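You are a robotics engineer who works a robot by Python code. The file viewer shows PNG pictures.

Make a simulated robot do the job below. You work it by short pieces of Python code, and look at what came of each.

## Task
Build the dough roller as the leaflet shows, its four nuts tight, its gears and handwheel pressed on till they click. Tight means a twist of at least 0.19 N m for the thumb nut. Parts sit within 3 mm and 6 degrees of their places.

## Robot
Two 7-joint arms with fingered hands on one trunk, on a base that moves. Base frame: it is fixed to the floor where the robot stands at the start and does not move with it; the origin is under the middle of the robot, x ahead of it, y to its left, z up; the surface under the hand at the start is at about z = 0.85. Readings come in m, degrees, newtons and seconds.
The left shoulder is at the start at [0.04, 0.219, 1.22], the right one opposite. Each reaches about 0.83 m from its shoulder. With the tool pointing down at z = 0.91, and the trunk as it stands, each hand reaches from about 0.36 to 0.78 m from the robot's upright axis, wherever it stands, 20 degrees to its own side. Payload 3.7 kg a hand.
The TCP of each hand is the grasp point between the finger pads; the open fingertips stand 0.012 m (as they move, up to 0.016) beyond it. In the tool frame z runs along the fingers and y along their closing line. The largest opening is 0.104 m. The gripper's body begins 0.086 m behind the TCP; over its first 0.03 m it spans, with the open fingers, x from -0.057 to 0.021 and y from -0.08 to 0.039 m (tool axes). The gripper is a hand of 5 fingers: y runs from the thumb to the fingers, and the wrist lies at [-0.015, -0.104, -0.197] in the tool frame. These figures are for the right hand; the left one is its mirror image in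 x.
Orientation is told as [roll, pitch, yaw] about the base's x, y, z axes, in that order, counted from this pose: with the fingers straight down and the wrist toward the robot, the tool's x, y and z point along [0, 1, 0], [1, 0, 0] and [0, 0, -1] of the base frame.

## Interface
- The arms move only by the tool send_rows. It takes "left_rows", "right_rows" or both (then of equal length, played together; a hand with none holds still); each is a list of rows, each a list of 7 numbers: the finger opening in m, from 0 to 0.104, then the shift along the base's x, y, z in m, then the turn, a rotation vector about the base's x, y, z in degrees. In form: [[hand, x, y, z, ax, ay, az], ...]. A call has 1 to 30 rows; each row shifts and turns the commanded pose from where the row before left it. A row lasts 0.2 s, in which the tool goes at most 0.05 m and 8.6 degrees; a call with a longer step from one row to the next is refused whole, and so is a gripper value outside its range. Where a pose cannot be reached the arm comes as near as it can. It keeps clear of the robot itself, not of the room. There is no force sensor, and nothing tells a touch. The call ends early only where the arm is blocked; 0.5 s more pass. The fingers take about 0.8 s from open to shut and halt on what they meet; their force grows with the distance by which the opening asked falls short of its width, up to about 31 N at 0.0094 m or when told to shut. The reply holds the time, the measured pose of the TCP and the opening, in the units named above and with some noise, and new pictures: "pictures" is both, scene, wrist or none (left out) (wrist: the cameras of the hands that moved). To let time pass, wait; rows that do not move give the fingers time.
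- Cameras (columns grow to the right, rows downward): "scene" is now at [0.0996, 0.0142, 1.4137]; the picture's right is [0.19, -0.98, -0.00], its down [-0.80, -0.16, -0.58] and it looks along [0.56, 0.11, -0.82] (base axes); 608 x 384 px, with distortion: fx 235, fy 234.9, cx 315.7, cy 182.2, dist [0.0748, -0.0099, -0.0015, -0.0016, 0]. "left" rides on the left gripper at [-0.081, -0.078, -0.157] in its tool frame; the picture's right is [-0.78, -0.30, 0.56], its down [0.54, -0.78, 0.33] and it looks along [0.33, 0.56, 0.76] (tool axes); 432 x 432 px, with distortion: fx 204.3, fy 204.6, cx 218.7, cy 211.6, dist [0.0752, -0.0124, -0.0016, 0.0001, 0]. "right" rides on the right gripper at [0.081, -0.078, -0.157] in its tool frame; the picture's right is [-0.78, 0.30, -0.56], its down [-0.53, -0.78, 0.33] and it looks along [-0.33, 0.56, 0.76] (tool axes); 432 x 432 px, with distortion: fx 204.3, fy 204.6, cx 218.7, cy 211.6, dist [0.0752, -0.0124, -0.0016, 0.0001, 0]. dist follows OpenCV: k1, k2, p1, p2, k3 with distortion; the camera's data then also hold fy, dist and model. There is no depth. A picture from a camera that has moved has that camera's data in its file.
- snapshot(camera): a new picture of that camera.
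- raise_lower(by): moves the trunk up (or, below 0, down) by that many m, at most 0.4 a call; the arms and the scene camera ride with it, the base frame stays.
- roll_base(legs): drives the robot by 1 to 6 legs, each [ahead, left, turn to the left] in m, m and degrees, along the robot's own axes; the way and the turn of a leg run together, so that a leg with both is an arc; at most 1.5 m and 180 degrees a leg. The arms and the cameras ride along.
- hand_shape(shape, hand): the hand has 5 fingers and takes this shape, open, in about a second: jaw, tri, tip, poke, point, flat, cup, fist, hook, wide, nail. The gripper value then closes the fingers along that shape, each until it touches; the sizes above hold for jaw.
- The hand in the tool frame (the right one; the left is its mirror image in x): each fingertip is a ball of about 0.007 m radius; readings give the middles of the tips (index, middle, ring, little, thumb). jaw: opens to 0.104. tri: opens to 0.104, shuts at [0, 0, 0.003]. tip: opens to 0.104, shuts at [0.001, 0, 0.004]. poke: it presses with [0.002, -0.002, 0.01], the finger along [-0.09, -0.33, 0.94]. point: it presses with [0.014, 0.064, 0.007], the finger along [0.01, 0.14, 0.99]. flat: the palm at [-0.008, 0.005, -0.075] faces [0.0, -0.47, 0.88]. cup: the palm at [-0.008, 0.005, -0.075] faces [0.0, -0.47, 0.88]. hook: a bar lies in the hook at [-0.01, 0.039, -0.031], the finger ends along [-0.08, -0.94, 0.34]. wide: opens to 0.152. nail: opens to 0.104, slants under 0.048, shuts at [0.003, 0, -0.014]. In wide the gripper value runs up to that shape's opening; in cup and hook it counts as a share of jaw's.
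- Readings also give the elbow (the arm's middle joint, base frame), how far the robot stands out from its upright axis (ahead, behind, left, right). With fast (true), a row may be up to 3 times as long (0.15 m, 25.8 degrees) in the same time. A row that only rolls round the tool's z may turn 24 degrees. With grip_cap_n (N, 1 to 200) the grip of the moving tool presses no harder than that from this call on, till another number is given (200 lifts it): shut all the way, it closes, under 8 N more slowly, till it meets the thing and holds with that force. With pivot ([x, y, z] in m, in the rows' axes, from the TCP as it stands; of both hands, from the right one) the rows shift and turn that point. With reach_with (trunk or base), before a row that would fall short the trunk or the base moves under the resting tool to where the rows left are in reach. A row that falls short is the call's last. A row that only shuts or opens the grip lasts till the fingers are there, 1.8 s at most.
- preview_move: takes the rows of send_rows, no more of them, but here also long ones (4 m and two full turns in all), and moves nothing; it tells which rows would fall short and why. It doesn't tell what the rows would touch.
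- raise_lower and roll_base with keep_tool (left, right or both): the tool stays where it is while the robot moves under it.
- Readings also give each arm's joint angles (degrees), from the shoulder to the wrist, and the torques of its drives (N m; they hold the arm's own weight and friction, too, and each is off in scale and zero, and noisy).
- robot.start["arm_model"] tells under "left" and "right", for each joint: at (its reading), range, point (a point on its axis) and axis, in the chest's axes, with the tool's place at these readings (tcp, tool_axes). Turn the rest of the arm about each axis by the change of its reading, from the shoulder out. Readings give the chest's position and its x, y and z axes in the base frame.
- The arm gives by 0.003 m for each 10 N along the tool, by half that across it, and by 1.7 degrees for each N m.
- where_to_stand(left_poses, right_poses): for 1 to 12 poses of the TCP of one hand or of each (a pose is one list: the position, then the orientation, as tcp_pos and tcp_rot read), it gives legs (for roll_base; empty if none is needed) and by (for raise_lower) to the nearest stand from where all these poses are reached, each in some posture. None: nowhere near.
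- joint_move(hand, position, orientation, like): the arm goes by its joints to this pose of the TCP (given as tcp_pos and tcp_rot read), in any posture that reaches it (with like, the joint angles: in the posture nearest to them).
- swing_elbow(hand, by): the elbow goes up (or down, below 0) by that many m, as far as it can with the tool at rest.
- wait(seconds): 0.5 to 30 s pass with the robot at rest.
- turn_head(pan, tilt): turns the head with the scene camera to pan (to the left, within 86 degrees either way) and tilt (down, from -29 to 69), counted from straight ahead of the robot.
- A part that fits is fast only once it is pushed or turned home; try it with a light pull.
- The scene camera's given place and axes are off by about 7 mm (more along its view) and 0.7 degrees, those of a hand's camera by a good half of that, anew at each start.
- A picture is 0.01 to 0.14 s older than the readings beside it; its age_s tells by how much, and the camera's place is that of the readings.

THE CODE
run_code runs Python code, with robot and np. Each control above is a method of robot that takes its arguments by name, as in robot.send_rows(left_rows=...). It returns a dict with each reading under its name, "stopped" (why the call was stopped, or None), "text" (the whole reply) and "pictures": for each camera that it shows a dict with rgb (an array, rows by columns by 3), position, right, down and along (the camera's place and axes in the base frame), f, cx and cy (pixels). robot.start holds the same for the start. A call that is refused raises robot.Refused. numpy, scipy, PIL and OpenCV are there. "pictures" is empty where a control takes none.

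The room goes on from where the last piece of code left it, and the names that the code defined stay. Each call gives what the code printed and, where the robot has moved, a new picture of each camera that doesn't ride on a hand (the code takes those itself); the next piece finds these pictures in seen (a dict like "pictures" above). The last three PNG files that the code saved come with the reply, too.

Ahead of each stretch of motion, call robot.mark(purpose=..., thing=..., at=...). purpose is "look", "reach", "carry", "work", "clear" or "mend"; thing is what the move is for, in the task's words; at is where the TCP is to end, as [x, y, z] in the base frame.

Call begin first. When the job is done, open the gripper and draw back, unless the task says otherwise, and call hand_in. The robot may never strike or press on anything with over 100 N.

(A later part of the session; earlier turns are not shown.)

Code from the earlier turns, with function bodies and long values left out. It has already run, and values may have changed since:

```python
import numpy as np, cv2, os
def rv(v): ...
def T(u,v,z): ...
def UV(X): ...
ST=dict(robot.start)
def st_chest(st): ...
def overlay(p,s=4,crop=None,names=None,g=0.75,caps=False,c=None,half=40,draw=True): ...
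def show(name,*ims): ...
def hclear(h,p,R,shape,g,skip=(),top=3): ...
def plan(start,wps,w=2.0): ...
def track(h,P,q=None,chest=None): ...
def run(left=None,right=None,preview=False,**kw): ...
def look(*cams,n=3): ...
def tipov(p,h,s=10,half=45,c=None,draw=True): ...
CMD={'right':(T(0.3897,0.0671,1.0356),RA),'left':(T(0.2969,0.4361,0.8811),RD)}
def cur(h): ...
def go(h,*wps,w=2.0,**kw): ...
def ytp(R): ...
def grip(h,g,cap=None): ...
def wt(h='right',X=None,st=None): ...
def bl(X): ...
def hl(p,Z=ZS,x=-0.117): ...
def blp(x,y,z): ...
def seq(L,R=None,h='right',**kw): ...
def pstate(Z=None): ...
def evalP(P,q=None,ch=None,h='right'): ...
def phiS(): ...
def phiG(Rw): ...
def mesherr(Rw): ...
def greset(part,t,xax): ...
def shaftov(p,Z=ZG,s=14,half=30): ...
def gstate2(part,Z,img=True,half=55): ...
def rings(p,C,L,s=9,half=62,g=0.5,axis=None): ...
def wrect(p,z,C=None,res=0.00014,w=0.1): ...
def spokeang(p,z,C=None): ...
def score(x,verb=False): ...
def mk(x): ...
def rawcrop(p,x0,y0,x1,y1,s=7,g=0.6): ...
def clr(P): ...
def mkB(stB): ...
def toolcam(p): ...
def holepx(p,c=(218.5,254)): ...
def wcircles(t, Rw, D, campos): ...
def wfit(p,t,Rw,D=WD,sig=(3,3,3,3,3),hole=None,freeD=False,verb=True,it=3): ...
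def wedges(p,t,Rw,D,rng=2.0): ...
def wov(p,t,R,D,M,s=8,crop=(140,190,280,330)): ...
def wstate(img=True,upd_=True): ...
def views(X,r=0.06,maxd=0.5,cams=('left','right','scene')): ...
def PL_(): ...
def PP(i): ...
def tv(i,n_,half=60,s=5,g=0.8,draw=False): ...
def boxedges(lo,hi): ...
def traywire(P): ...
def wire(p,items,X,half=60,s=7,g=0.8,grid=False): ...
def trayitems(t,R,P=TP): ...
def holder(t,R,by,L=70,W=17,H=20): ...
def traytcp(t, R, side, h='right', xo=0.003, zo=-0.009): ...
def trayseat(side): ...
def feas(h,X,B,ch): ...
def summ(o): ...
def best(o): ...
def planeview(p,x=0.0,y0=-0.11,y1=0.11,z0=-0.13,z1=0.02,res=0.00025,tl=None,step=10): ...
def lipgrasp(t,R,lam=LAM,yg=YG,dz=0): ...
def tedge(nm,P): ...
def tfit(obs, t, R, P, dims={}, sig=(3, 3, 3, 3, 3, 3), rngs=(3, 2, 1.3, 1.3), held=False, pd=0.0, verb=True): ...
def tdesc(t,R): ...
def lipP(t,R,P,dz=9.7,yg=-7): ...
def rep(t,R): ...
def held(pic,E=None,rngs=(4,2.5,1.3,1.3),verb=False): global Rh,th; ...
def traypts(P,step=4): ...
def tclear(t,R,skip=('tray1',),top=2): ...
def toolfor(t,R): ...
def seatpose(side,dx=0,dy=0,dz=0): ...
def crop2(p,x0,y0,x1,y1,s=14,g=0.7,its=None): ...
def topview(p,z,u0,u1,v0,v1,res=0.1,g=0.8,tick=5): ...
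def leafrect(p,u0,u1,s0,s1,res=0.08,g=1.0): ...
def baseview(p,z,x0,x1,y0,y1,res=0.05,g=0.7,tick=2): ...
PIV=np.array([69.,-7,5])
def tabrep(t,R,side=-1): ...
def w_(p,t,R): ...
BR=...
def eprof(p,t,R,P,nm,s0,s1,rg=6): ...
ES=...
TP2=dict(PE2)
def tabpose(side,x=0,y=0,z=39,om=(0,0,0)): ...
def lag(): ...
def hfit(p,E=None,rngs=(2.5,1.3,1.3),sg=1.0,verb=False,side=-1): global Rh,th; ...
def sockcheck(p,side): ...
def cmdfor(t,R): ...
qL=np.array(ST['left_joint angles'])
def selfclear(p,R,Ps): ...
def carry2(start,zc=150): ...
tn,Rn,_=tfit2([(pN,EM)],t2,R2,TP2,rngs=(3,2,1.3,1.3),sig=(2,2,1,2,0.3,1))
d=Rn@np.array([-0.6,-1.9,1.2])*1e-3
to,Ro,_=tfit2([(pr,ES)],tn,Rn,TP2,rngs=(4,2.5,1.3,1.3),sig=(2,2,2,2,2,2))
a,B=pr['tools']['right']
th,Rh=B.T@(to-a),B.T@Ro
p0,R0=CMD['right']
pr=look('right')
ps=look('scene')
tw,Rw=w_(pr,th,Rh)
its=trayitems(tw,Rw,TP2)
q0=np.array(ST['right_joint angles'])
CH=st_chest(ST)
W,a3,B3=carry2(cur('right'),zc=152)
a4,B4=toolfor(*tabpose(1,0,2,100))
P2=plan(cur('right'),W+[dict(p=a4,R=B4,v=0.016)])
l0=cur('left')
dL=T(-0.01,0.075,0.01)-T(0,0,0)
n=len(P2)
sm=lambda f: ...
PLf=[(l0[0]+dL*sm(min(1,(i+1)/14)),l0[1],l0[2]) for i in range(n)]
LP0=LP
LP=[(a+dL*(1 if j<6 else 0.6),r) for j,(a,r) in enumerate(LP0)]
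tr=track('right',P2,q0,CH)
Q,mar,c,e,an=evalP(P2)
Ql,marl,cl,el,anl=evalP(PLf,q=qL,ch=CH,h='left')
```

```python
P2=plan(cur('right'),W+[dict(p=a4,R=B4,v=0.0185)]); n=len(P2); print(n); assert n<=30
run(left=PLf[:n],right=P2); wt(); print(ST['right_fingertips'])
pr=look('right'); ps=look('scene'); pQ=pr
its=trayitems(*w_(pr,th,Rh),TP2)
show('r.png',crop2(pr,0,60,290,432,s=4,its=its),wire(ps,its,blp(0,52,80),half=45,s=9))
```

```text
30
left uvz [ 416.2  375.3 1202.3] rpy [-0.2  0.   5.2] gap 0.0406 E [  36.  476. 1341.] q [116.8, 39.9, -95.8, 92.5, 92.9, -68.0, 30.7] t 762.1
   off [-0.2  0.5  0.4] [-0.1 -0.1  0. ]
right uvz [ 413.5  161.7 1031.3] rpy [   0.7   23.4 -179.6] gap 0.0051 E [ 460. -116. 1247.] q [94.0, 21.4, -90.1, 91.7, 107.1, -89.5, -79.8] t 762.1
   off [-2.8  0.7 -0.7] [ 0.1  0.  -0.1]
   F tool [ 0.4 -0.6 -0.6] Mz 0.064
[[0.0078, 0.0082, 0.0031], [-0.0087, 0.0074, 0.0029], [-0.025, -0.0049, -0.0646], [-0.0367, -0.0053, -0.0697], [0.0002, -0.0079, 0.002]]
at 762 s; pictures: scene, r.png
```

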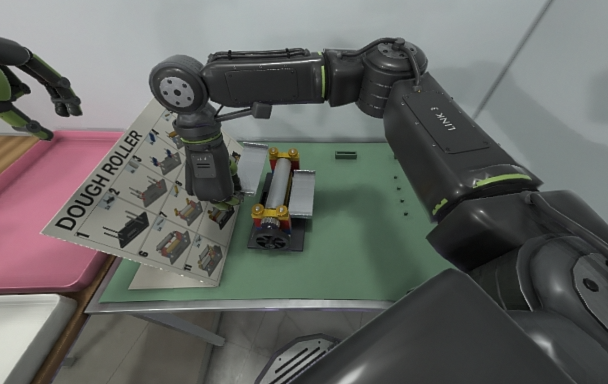

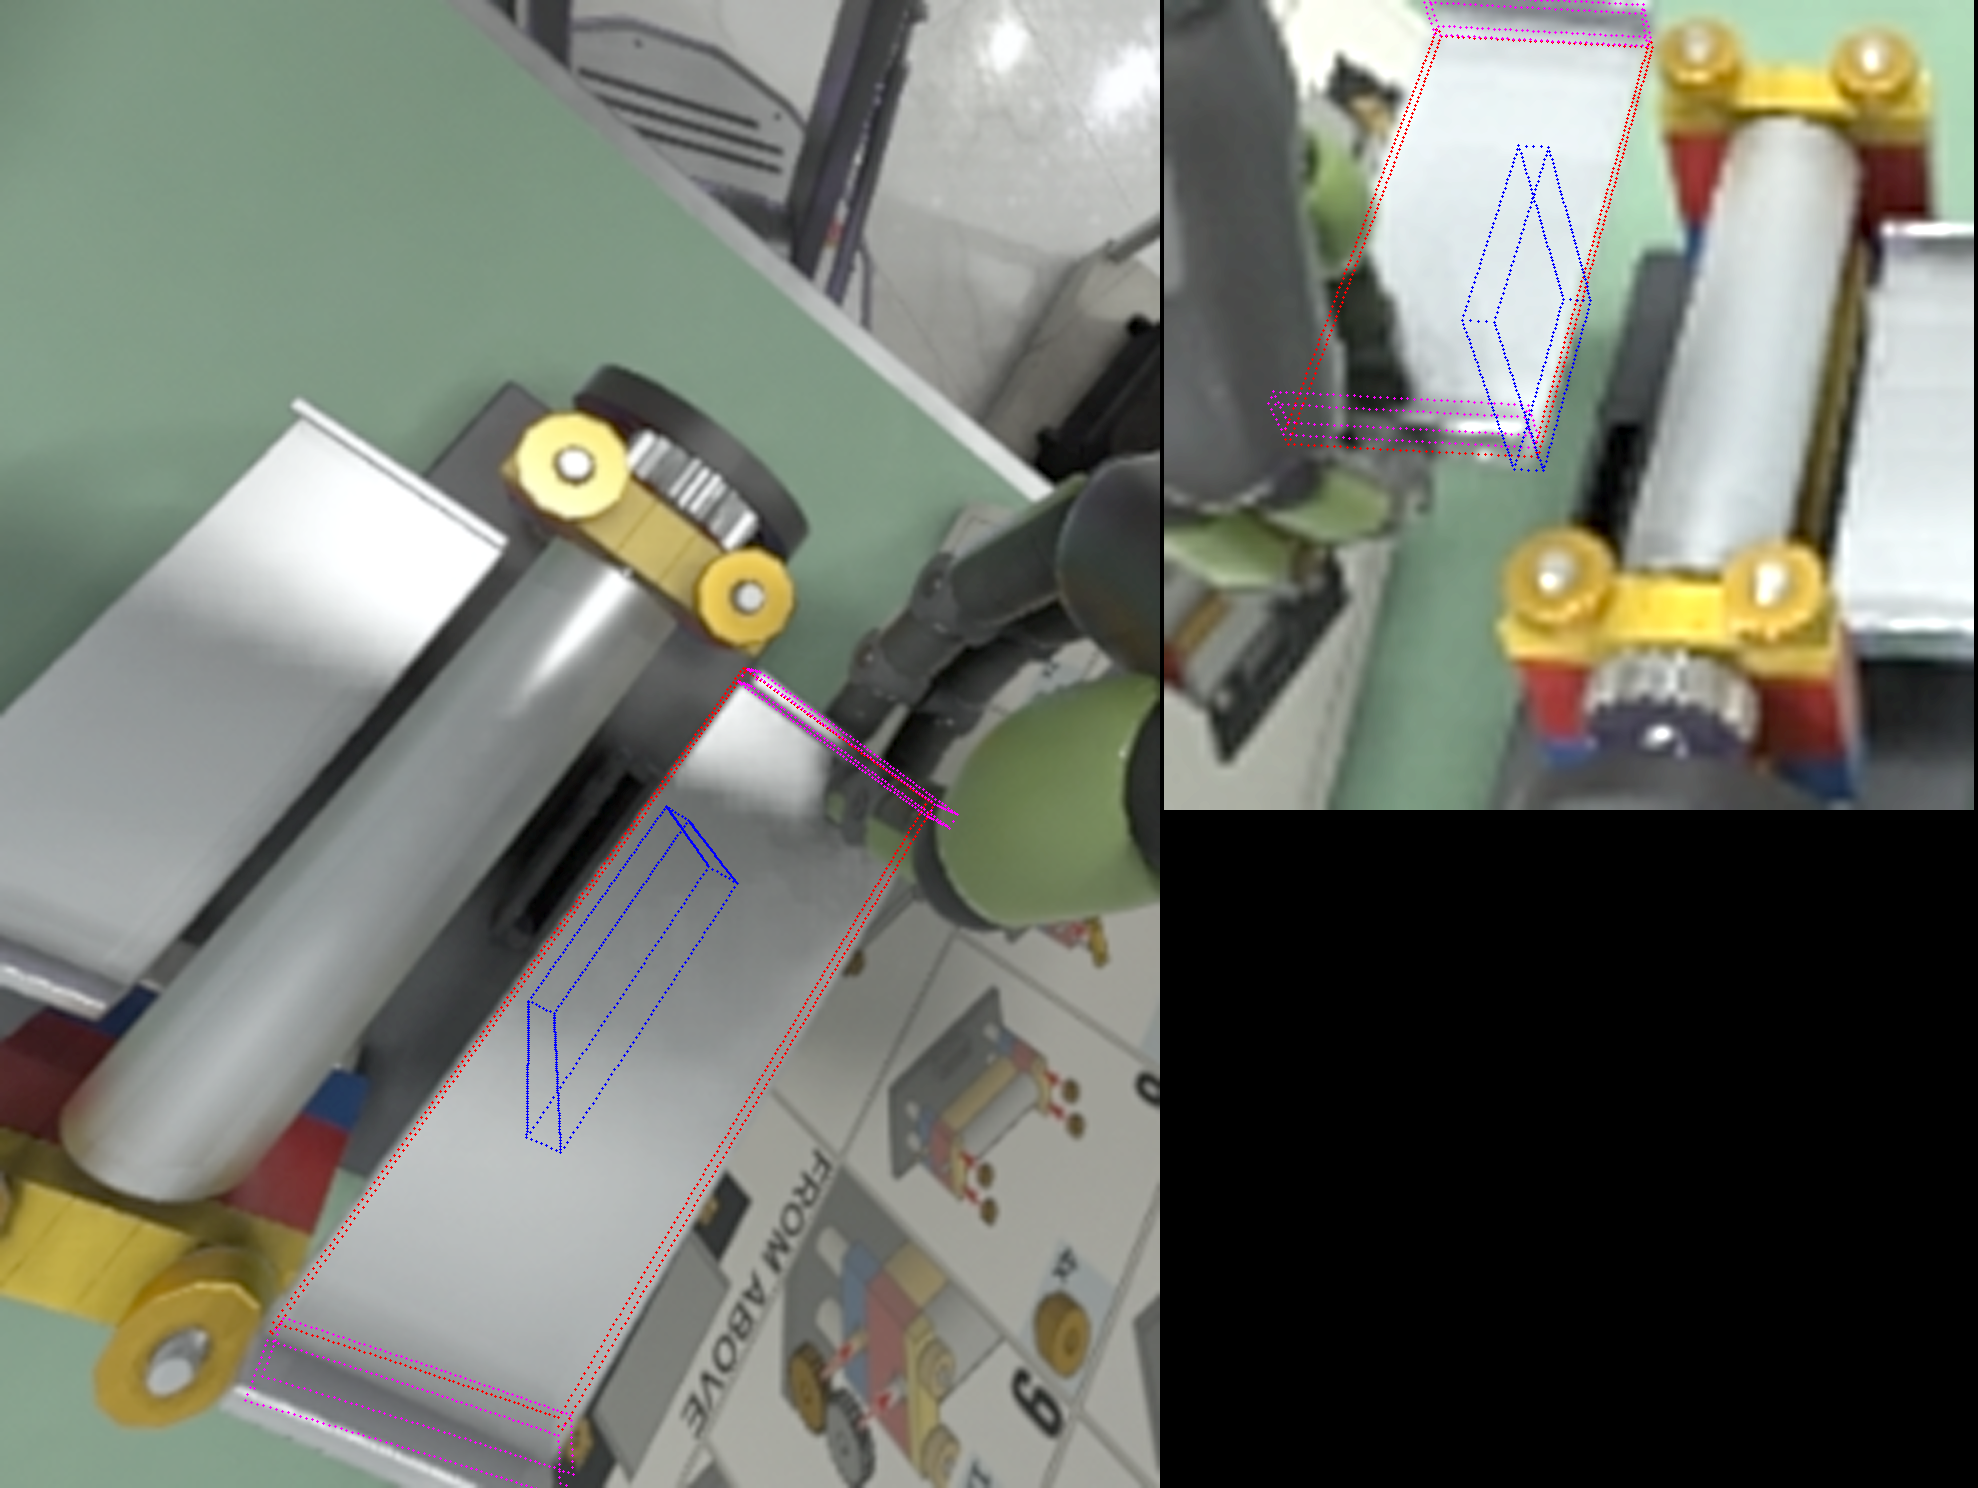

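```python
CHR=('mO',)
BR['BtD']=(0,-1,0)
_te=tedge
def tedge(nm,P): return _te({'BtD':'Bt'}.get(nm,nm),P)
EQ=[('Ft',0.08,0.3),('Ft',0.3,0.6),('Ft',0.6,0.92),('Bt',0.1,0.3),('BtD',0.42,0.58),('BtD',0.6,0.68),('mO',0.35,0.65),('mO',0.65,0.92),('pO',0.75,0.95)]
thP,RhP=th,Rh
c=hfit(pQ,EQ,rngs=(6,3,1.5,1.3),verb=True,sg=1.0,side=1)
its=trayitems(*w_(pQ,th,Rh),TP2)
show('a.png',crop2(pQ,45,290,215,432,s=10,its=its))
show('b.png',crop2(pQ,140,210,250,320,s=9,its=its),overlay(pQ,4,crop=(0,140,240,432)))
show('c.png',sockcheck(pQ,1))
```

```text
d [-0.72  0.03 -0.33 -4.86  2.98 -1.27] sd [0.11 0.28 1.   0.3  0.51 0.13] {} 
0Ft n28 -0.26/0.36  0Ft n31 0.25/0.17  0Ft n28 -0.21/0.56  0Bt n23 0.07/0.11  0mO n8 0.10/0.16  0mO n12 -0.06/0.08  0pO n6 -0.02/0.11
in-hand change deg [-4.86  2.98 -1.27] TCP in tray [71.2 -7.6  8.4]
  tab bottom [  1.46  59.59 101.47] rot(roll,pitch,yaw) [-4.98  3.03 -1.34]
[(60.85, -13.0), (56.4, -4.2), (47.5, 4.6), (39.2, -2.0)]
[(60.4, -13.2), (56.2, -5.7), (47.25, 5.0), (42.55, -2.4)]
[(-30.15, -5.2), (32.0, 3.7)]
at 762 s; pictures: a.png, b.png, c.png
```

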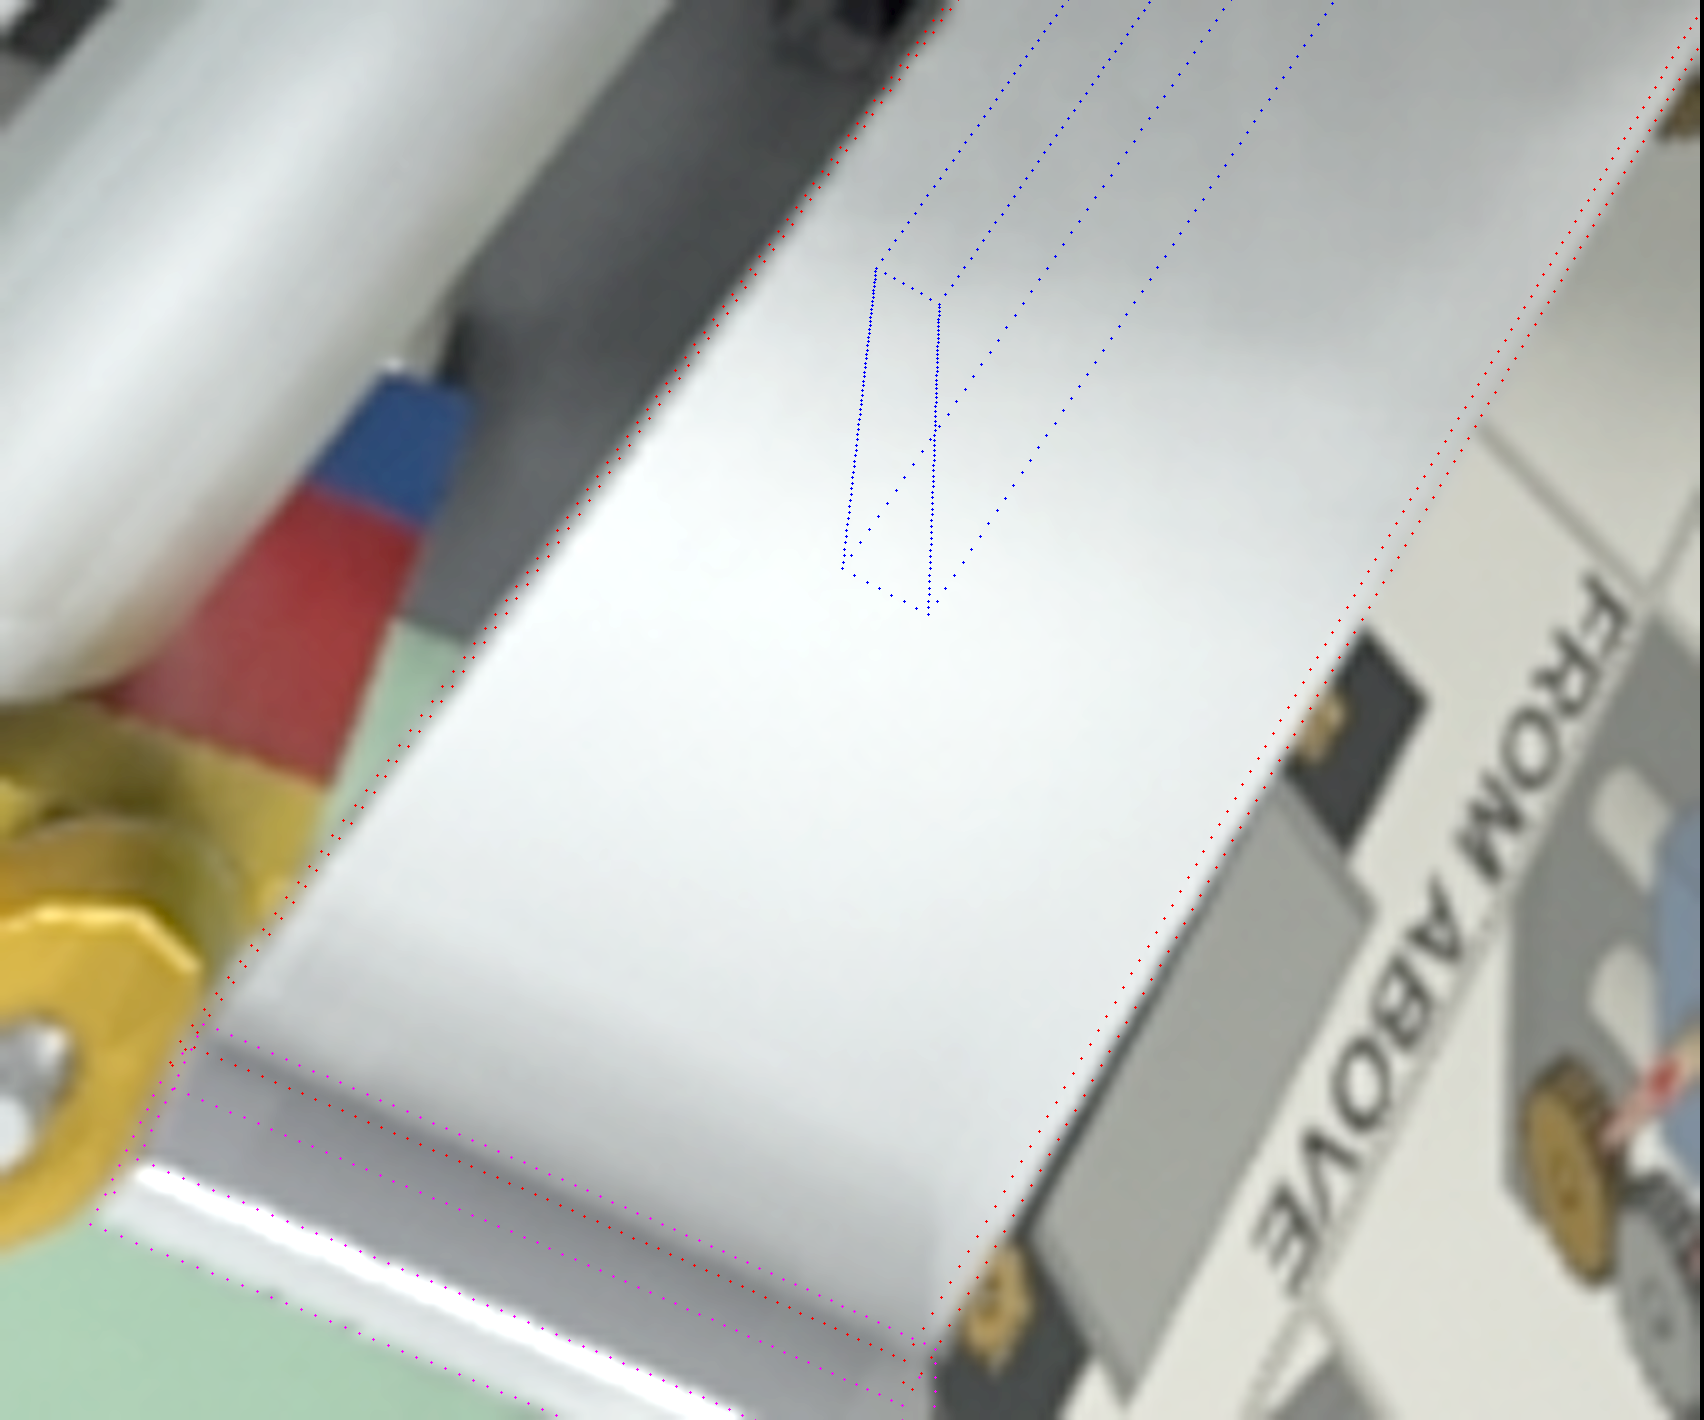

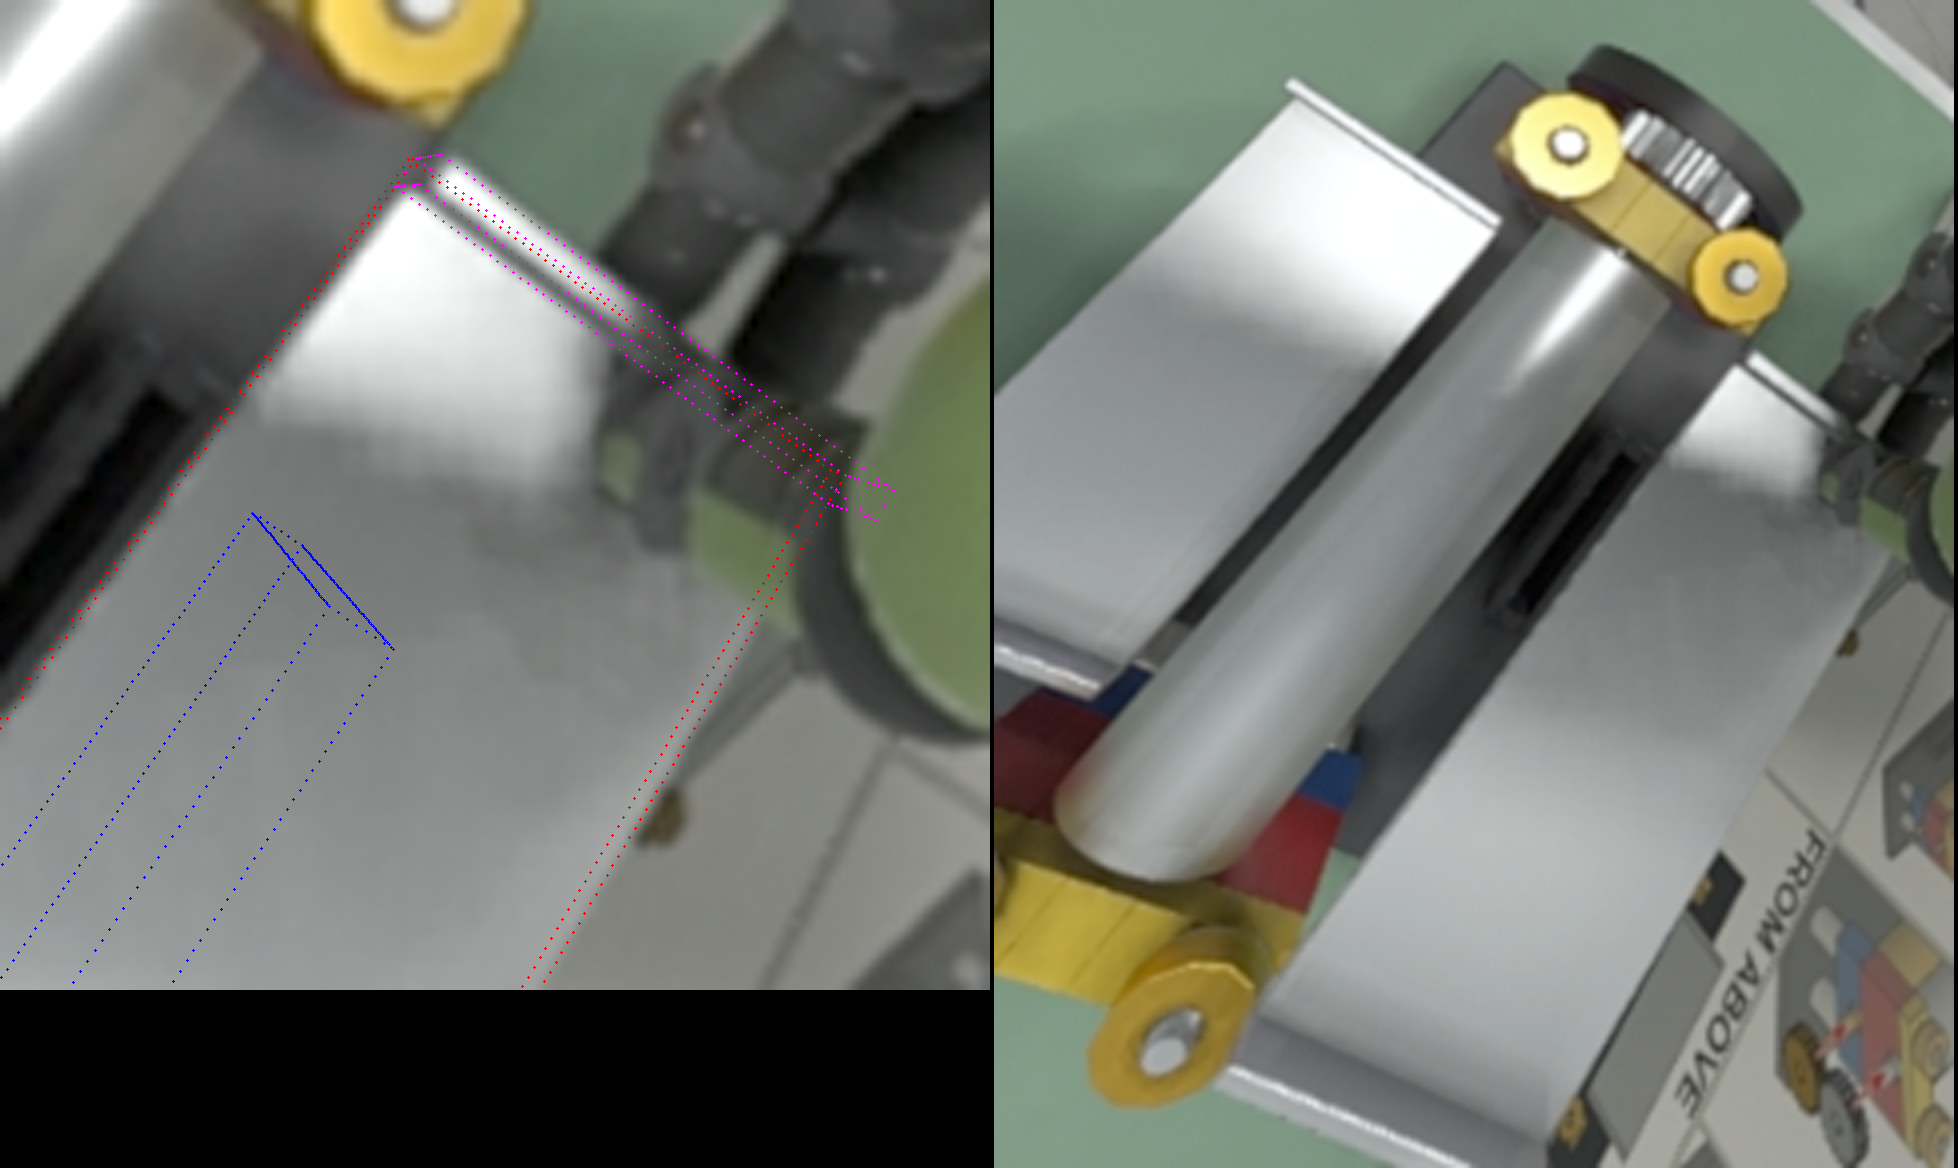

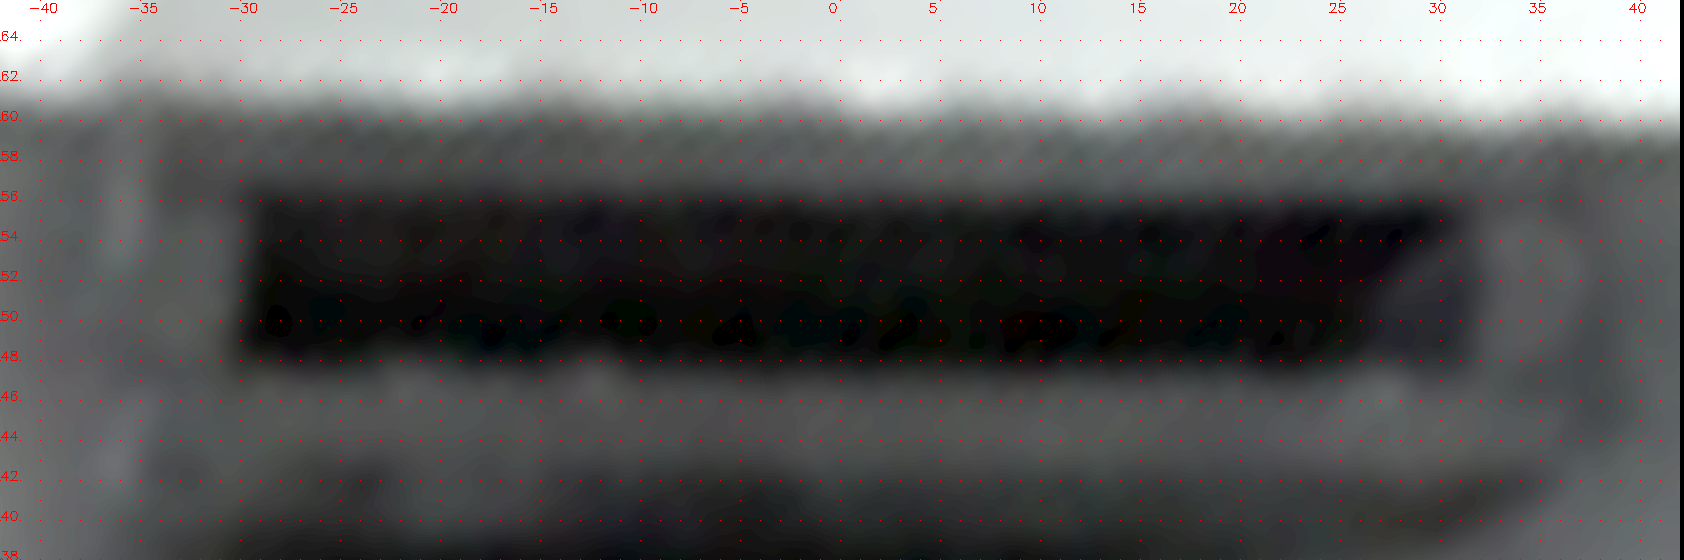

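```python
EQ=[('Ft',0.08,0.3),('Ft',0.3,0.6),('Ft',0.6,0.78),('Bt',0.1,0.3),('Bt',0.3,0.42),('Bt',0.45,0.7),('mO',0.35,0.65),('mO',0.65,0.92),('pO',0.75,0.95)]
c=hfit(pQ,EQ,rngs=(1.5,1.3),verb=True,sg=1.0,side=1)
for z in (100,70,55,42,30,12.8):
    t_,R_=tabpose(1,0.9,-0.15,z); a,B=toolfor(t_,R_); print(z,(UV(a)*1e3).round(0),ytp(B).round(1),hclear('right',a,B,'tri',0.006,skip=('tray1','tray2'),top=3),tclear(t_,R_,skip=('tray1','tray2','base'),top=2))
a,B=toolfor(*tabpose(1,0.9,0,12.8)); print(hclear('right',a,B,'tri',0.016,skip=('tray1','tray2'),top=4))
q0=np.array(ST['right_joint angles']); CH=st_chest(ST)
P=plan(cur('right'),[dict(p=a,R=B,v=0.02)]); Q,mar,c,e,an=evalP(P); print(Q[-1].round(0),mar.round(0),(c*1e3).round(0),e,an)
```

```text
d [ 0.05  0.28 -0.15 -0.1   0.08  0.15] sd [0.11 0.2  0.68 0.27 0.36 0.12] {} 
0Ft n28 -0.22/0.33  0Ft n31 0.14/0.17  0Ft n16 -0.01/0.11  0Bt n23 0.13/0.09  0Bt n12 0.02/0.33  0Bt n15 -0.01/0.23  0mO n8 0.14/0.19  0mO n12 -0.09/0.11  0pO n6 -0.04/0.11
in-hand change deg [-0.1   0.08  0.15] TCP in tray [71.2 -7.9  8.6]
  tab bottom [  1.54  59.63 101.41] rot(roll,pitch,yaw) [-5.07  3.12 -1.19]
100 [ 417.  159. 1033.] [-176.5    5.7  -19.9] [(29.1, 'nutC', 'ix2'), (32.0, 'base', 'ix2'), (40.6, 'cap2', 'ix2')] [(24.8, 'nutD'), (25.4, 'nutC')]
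70 [ 417.  159. 1003.] [-176.5    5.7  -19.9] [(10.5, 'nutC', 'ix2'), (14.9, 'cap2', 'ix2'), (17.7, 'base', 'ix2')] [(7.9, 'nutD'), (9.7, 'nutC')]
55 [417. 159. 988.] [-176.5    5.7  -19.9] [(8.1, 'cap2', 'ix2'), (8.5, 'nutC', 'ix2'), (13.3, 'red1', 'ix2')] [(7.9, 'nutD'), (9.7, 'nutC')]
42 [417. 159. 975.] [-176.5    5.7  -19.9] [(6.4, 'cap2', 'ix2'), (8.4, 'red1', 'ix2'), (9.6, 'nutC', 'ix2')] [(8.8, 'silver'), (10.9, 'cap1')]
30 [417. 159. 963.] [-176.5    5.7  -19.9] [(6.4, 'cap2', 'ix2'), (6.7, 'red1', 'ix2'), (12.5, 'nutC', 'ix1')] [(8.9, 'silver'), (11.0, 'red2')]
12.8 [417. 159. 945.] [-176.5    5.7  -19.9] [(6.7, 'red1', 'ix2'), (8.5, 'cap2', 'ix1'), (12.9, 'blue1', 'ix2')] [(9.7, 'gold'), (11.0, 'red2')]
[(6.7, 'red1', 'ix2'), (10.5, 'cap2', 'ix1'), (10.9, 'blue1', 'ix2'), (12.9, 'wheel', 'ix1')]
[ 86.  18. -95.  84. 104. -87. -86.] [77. 41. 52. 53. 57. 26. 86.] [130. 272. 265. 262. 128.] 1.0158407436681066e-08 1.5275885883677416e-06
at 762 s; pictures: none, as the robot has not moved
```

```python
a1,B1=cmdfor(*tabpose(1,0.7,2.0,82)); a2,B2=cmdfor(*tabpose(1,0.9,0.5,43.5))
P=plan(cur('right'),[dict(p=a1,R=B1,v=0.007),dict(p=a2,R=B2,v=0.009)]); print(len(P))
run(right=P); wt(); print(ST['right_fingertips'])
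pr=look('right'); ps=look('scene'); pR=pr
its=trayitems(*w_(pr,th,Rh),TP2)
show('r.png',crop2(pr,0,130,260,432,s=4,its=its),wire(ps,its,blp(0,52,60),half=40,s=11))
```

```text
9
right uvz [417.7 159.9 979.3] rpy [   6.2   19.9 -176.1] gap 0.0048 E [ 454.  -98. 1217.] q [88.3, 18.1, -92.6, 84.5, 106.0, -90.9, -85.0] t 764.2
   off [-1.6  1.2  2.2] [-0.3 -0.2  0.2]
   F tool [ 0.2 -0.5 -0.9] Mz -0.007
[[0.0076, 0.0072, 0.0026], [-0.0087, 0.0074, 0.0029], [-0.025, -0.0049, -0.0646], [-0.0367, -0.0053, -0.0697], [-0.0012, -0.0082, 0.0014]]
at 764 s; pictures: scene, r.png
```

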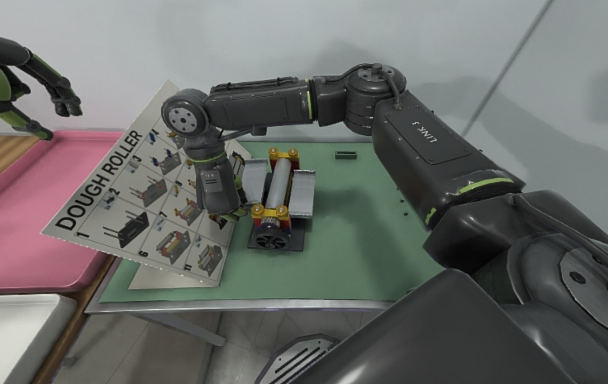

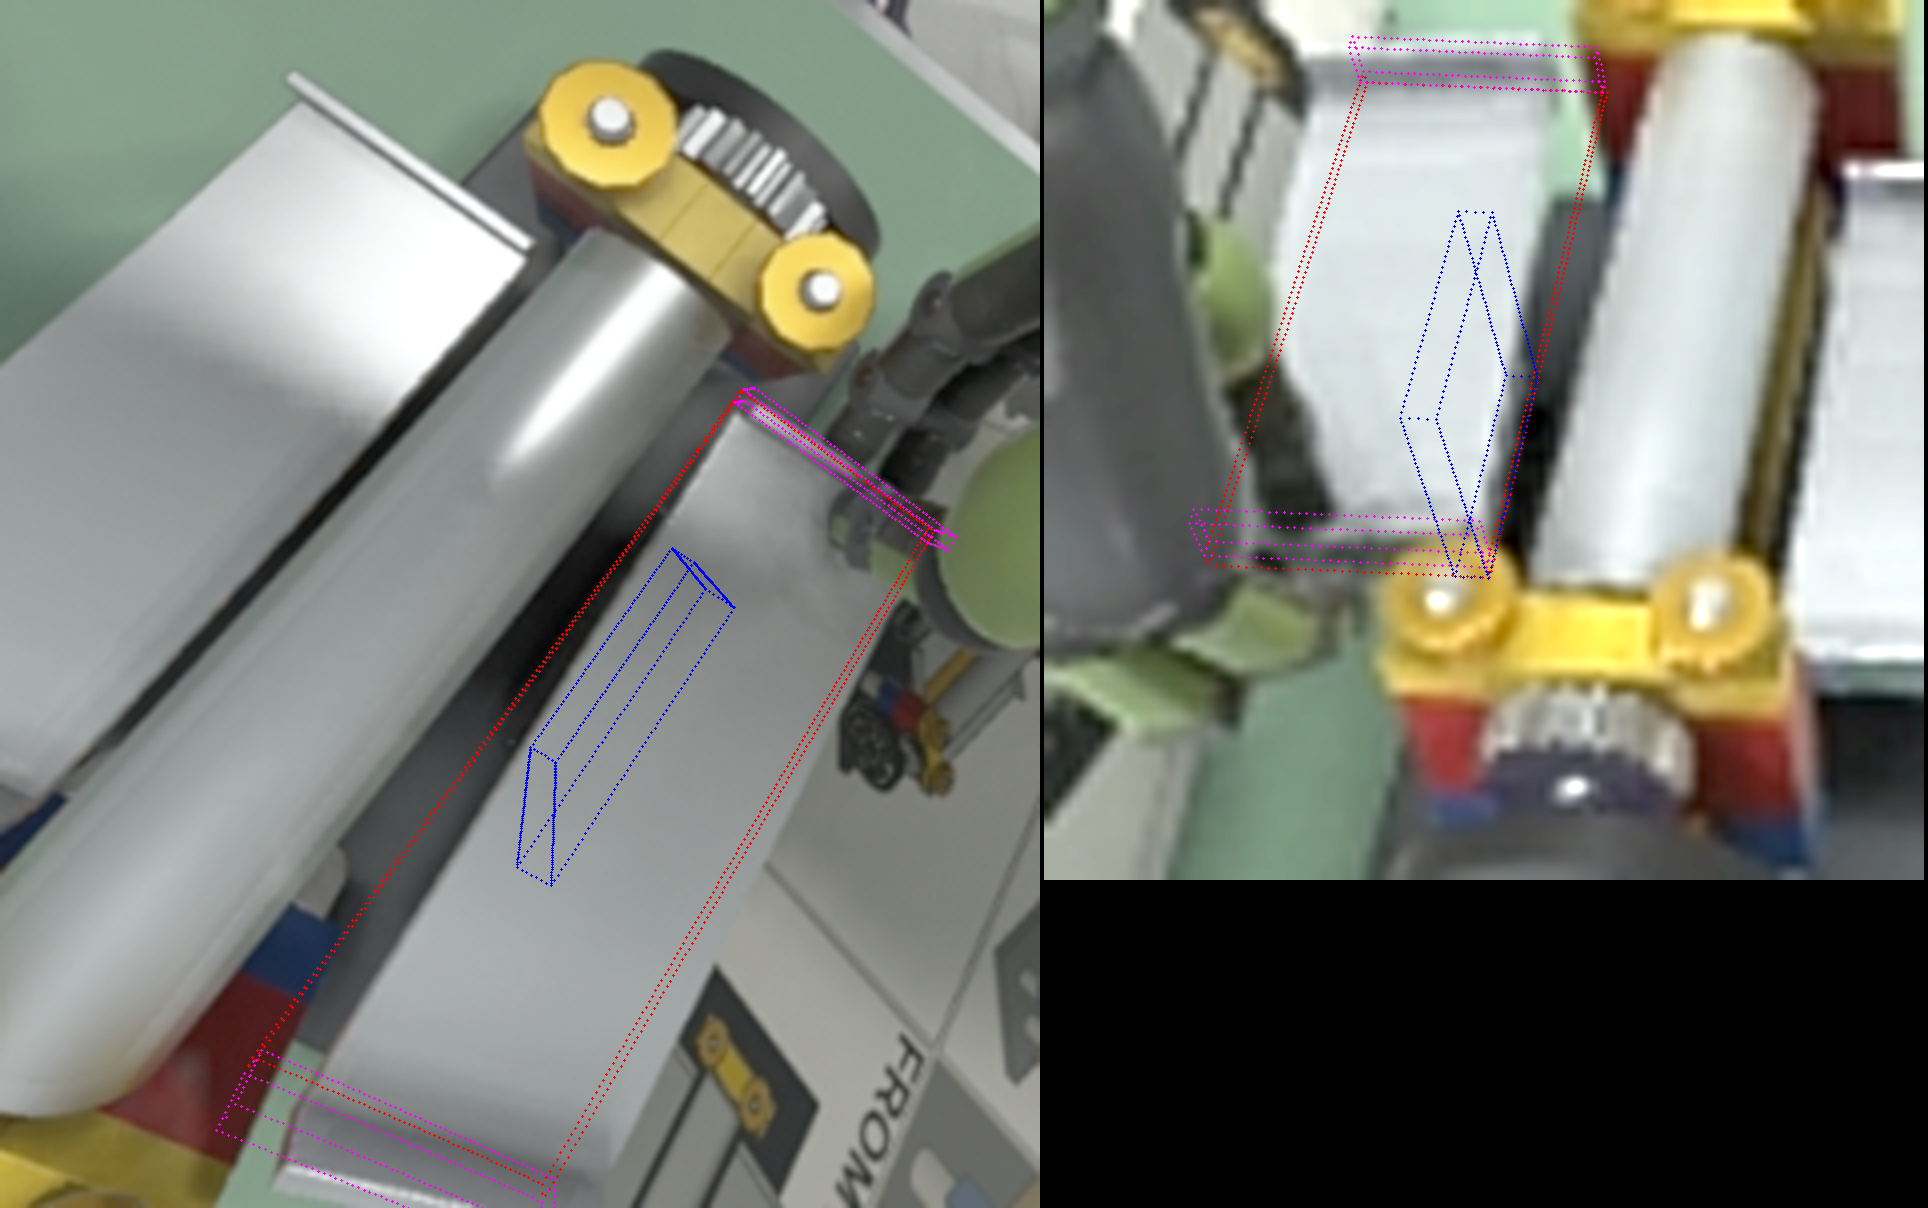

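```python
thQ,RhQ=th,Rh
def nudge(om):
    global th,Rh
    Rn_=Rh@rv(np.array(om,float)); th=th+Rh@PIV*1e-3-Rn_@PIV*1e-3; Rh=Rn_
nudge((1,0.5,5.3))
ER=[('Ft',0.08,0.3),('Ft',0.3,0.6),('Ft',0.6,0.9),('Bt',0.08,0.3),('Bt',0.3,0.5),('Bt',0.55,0.75),('mO',0.65,0.95),('mI',0.4,0.65),('mI',0.65,0.92),('pO',0.75,0.95)]
ER=[e for e in ER if e[0]!='mI']
c=hfit(pR,ER,rngs=(6,3,1.5,1.3),verb=True,sg=1.0,side=1)
its=trayitems(*w_(pR,th,Rh),TP2)
show('a.png',crop2(pR,55,290,225,432,s=10,its=its))
show('b.png',crop2(pR,140,210,250,320,s=9,its=its),wire(ps,its,blp(0,52,60),half=40,s=11))
```

```text
d [-0.2  -0.55  0.11  2.44 -0.36 -1.3 ] sd [0.11 0.24 0.72 0.25 0.39 0.15] {} 
0Ft n28 -0.08/0.19  0Ft n32 0.19/0.10  0Ft n26 -0.17/0.39  0Bt n23 -0.07/0.13  0Bt n9 0.09/0.10  0Bt n15 -0.04/0.18  0mO n7 -0.06/0.32  0pO n6 0.01/0.09
in-hand change deg [ 2.44 -0.36 -1.3 ] TCP in tray [71.3 -7.2  8.5]
  tab bottom [ 3.12 54.05 47.77] rot(roll,pitch,yaw) [3.71 0.32 4.37]
at 764 s; pictures: a.png, b.png
```

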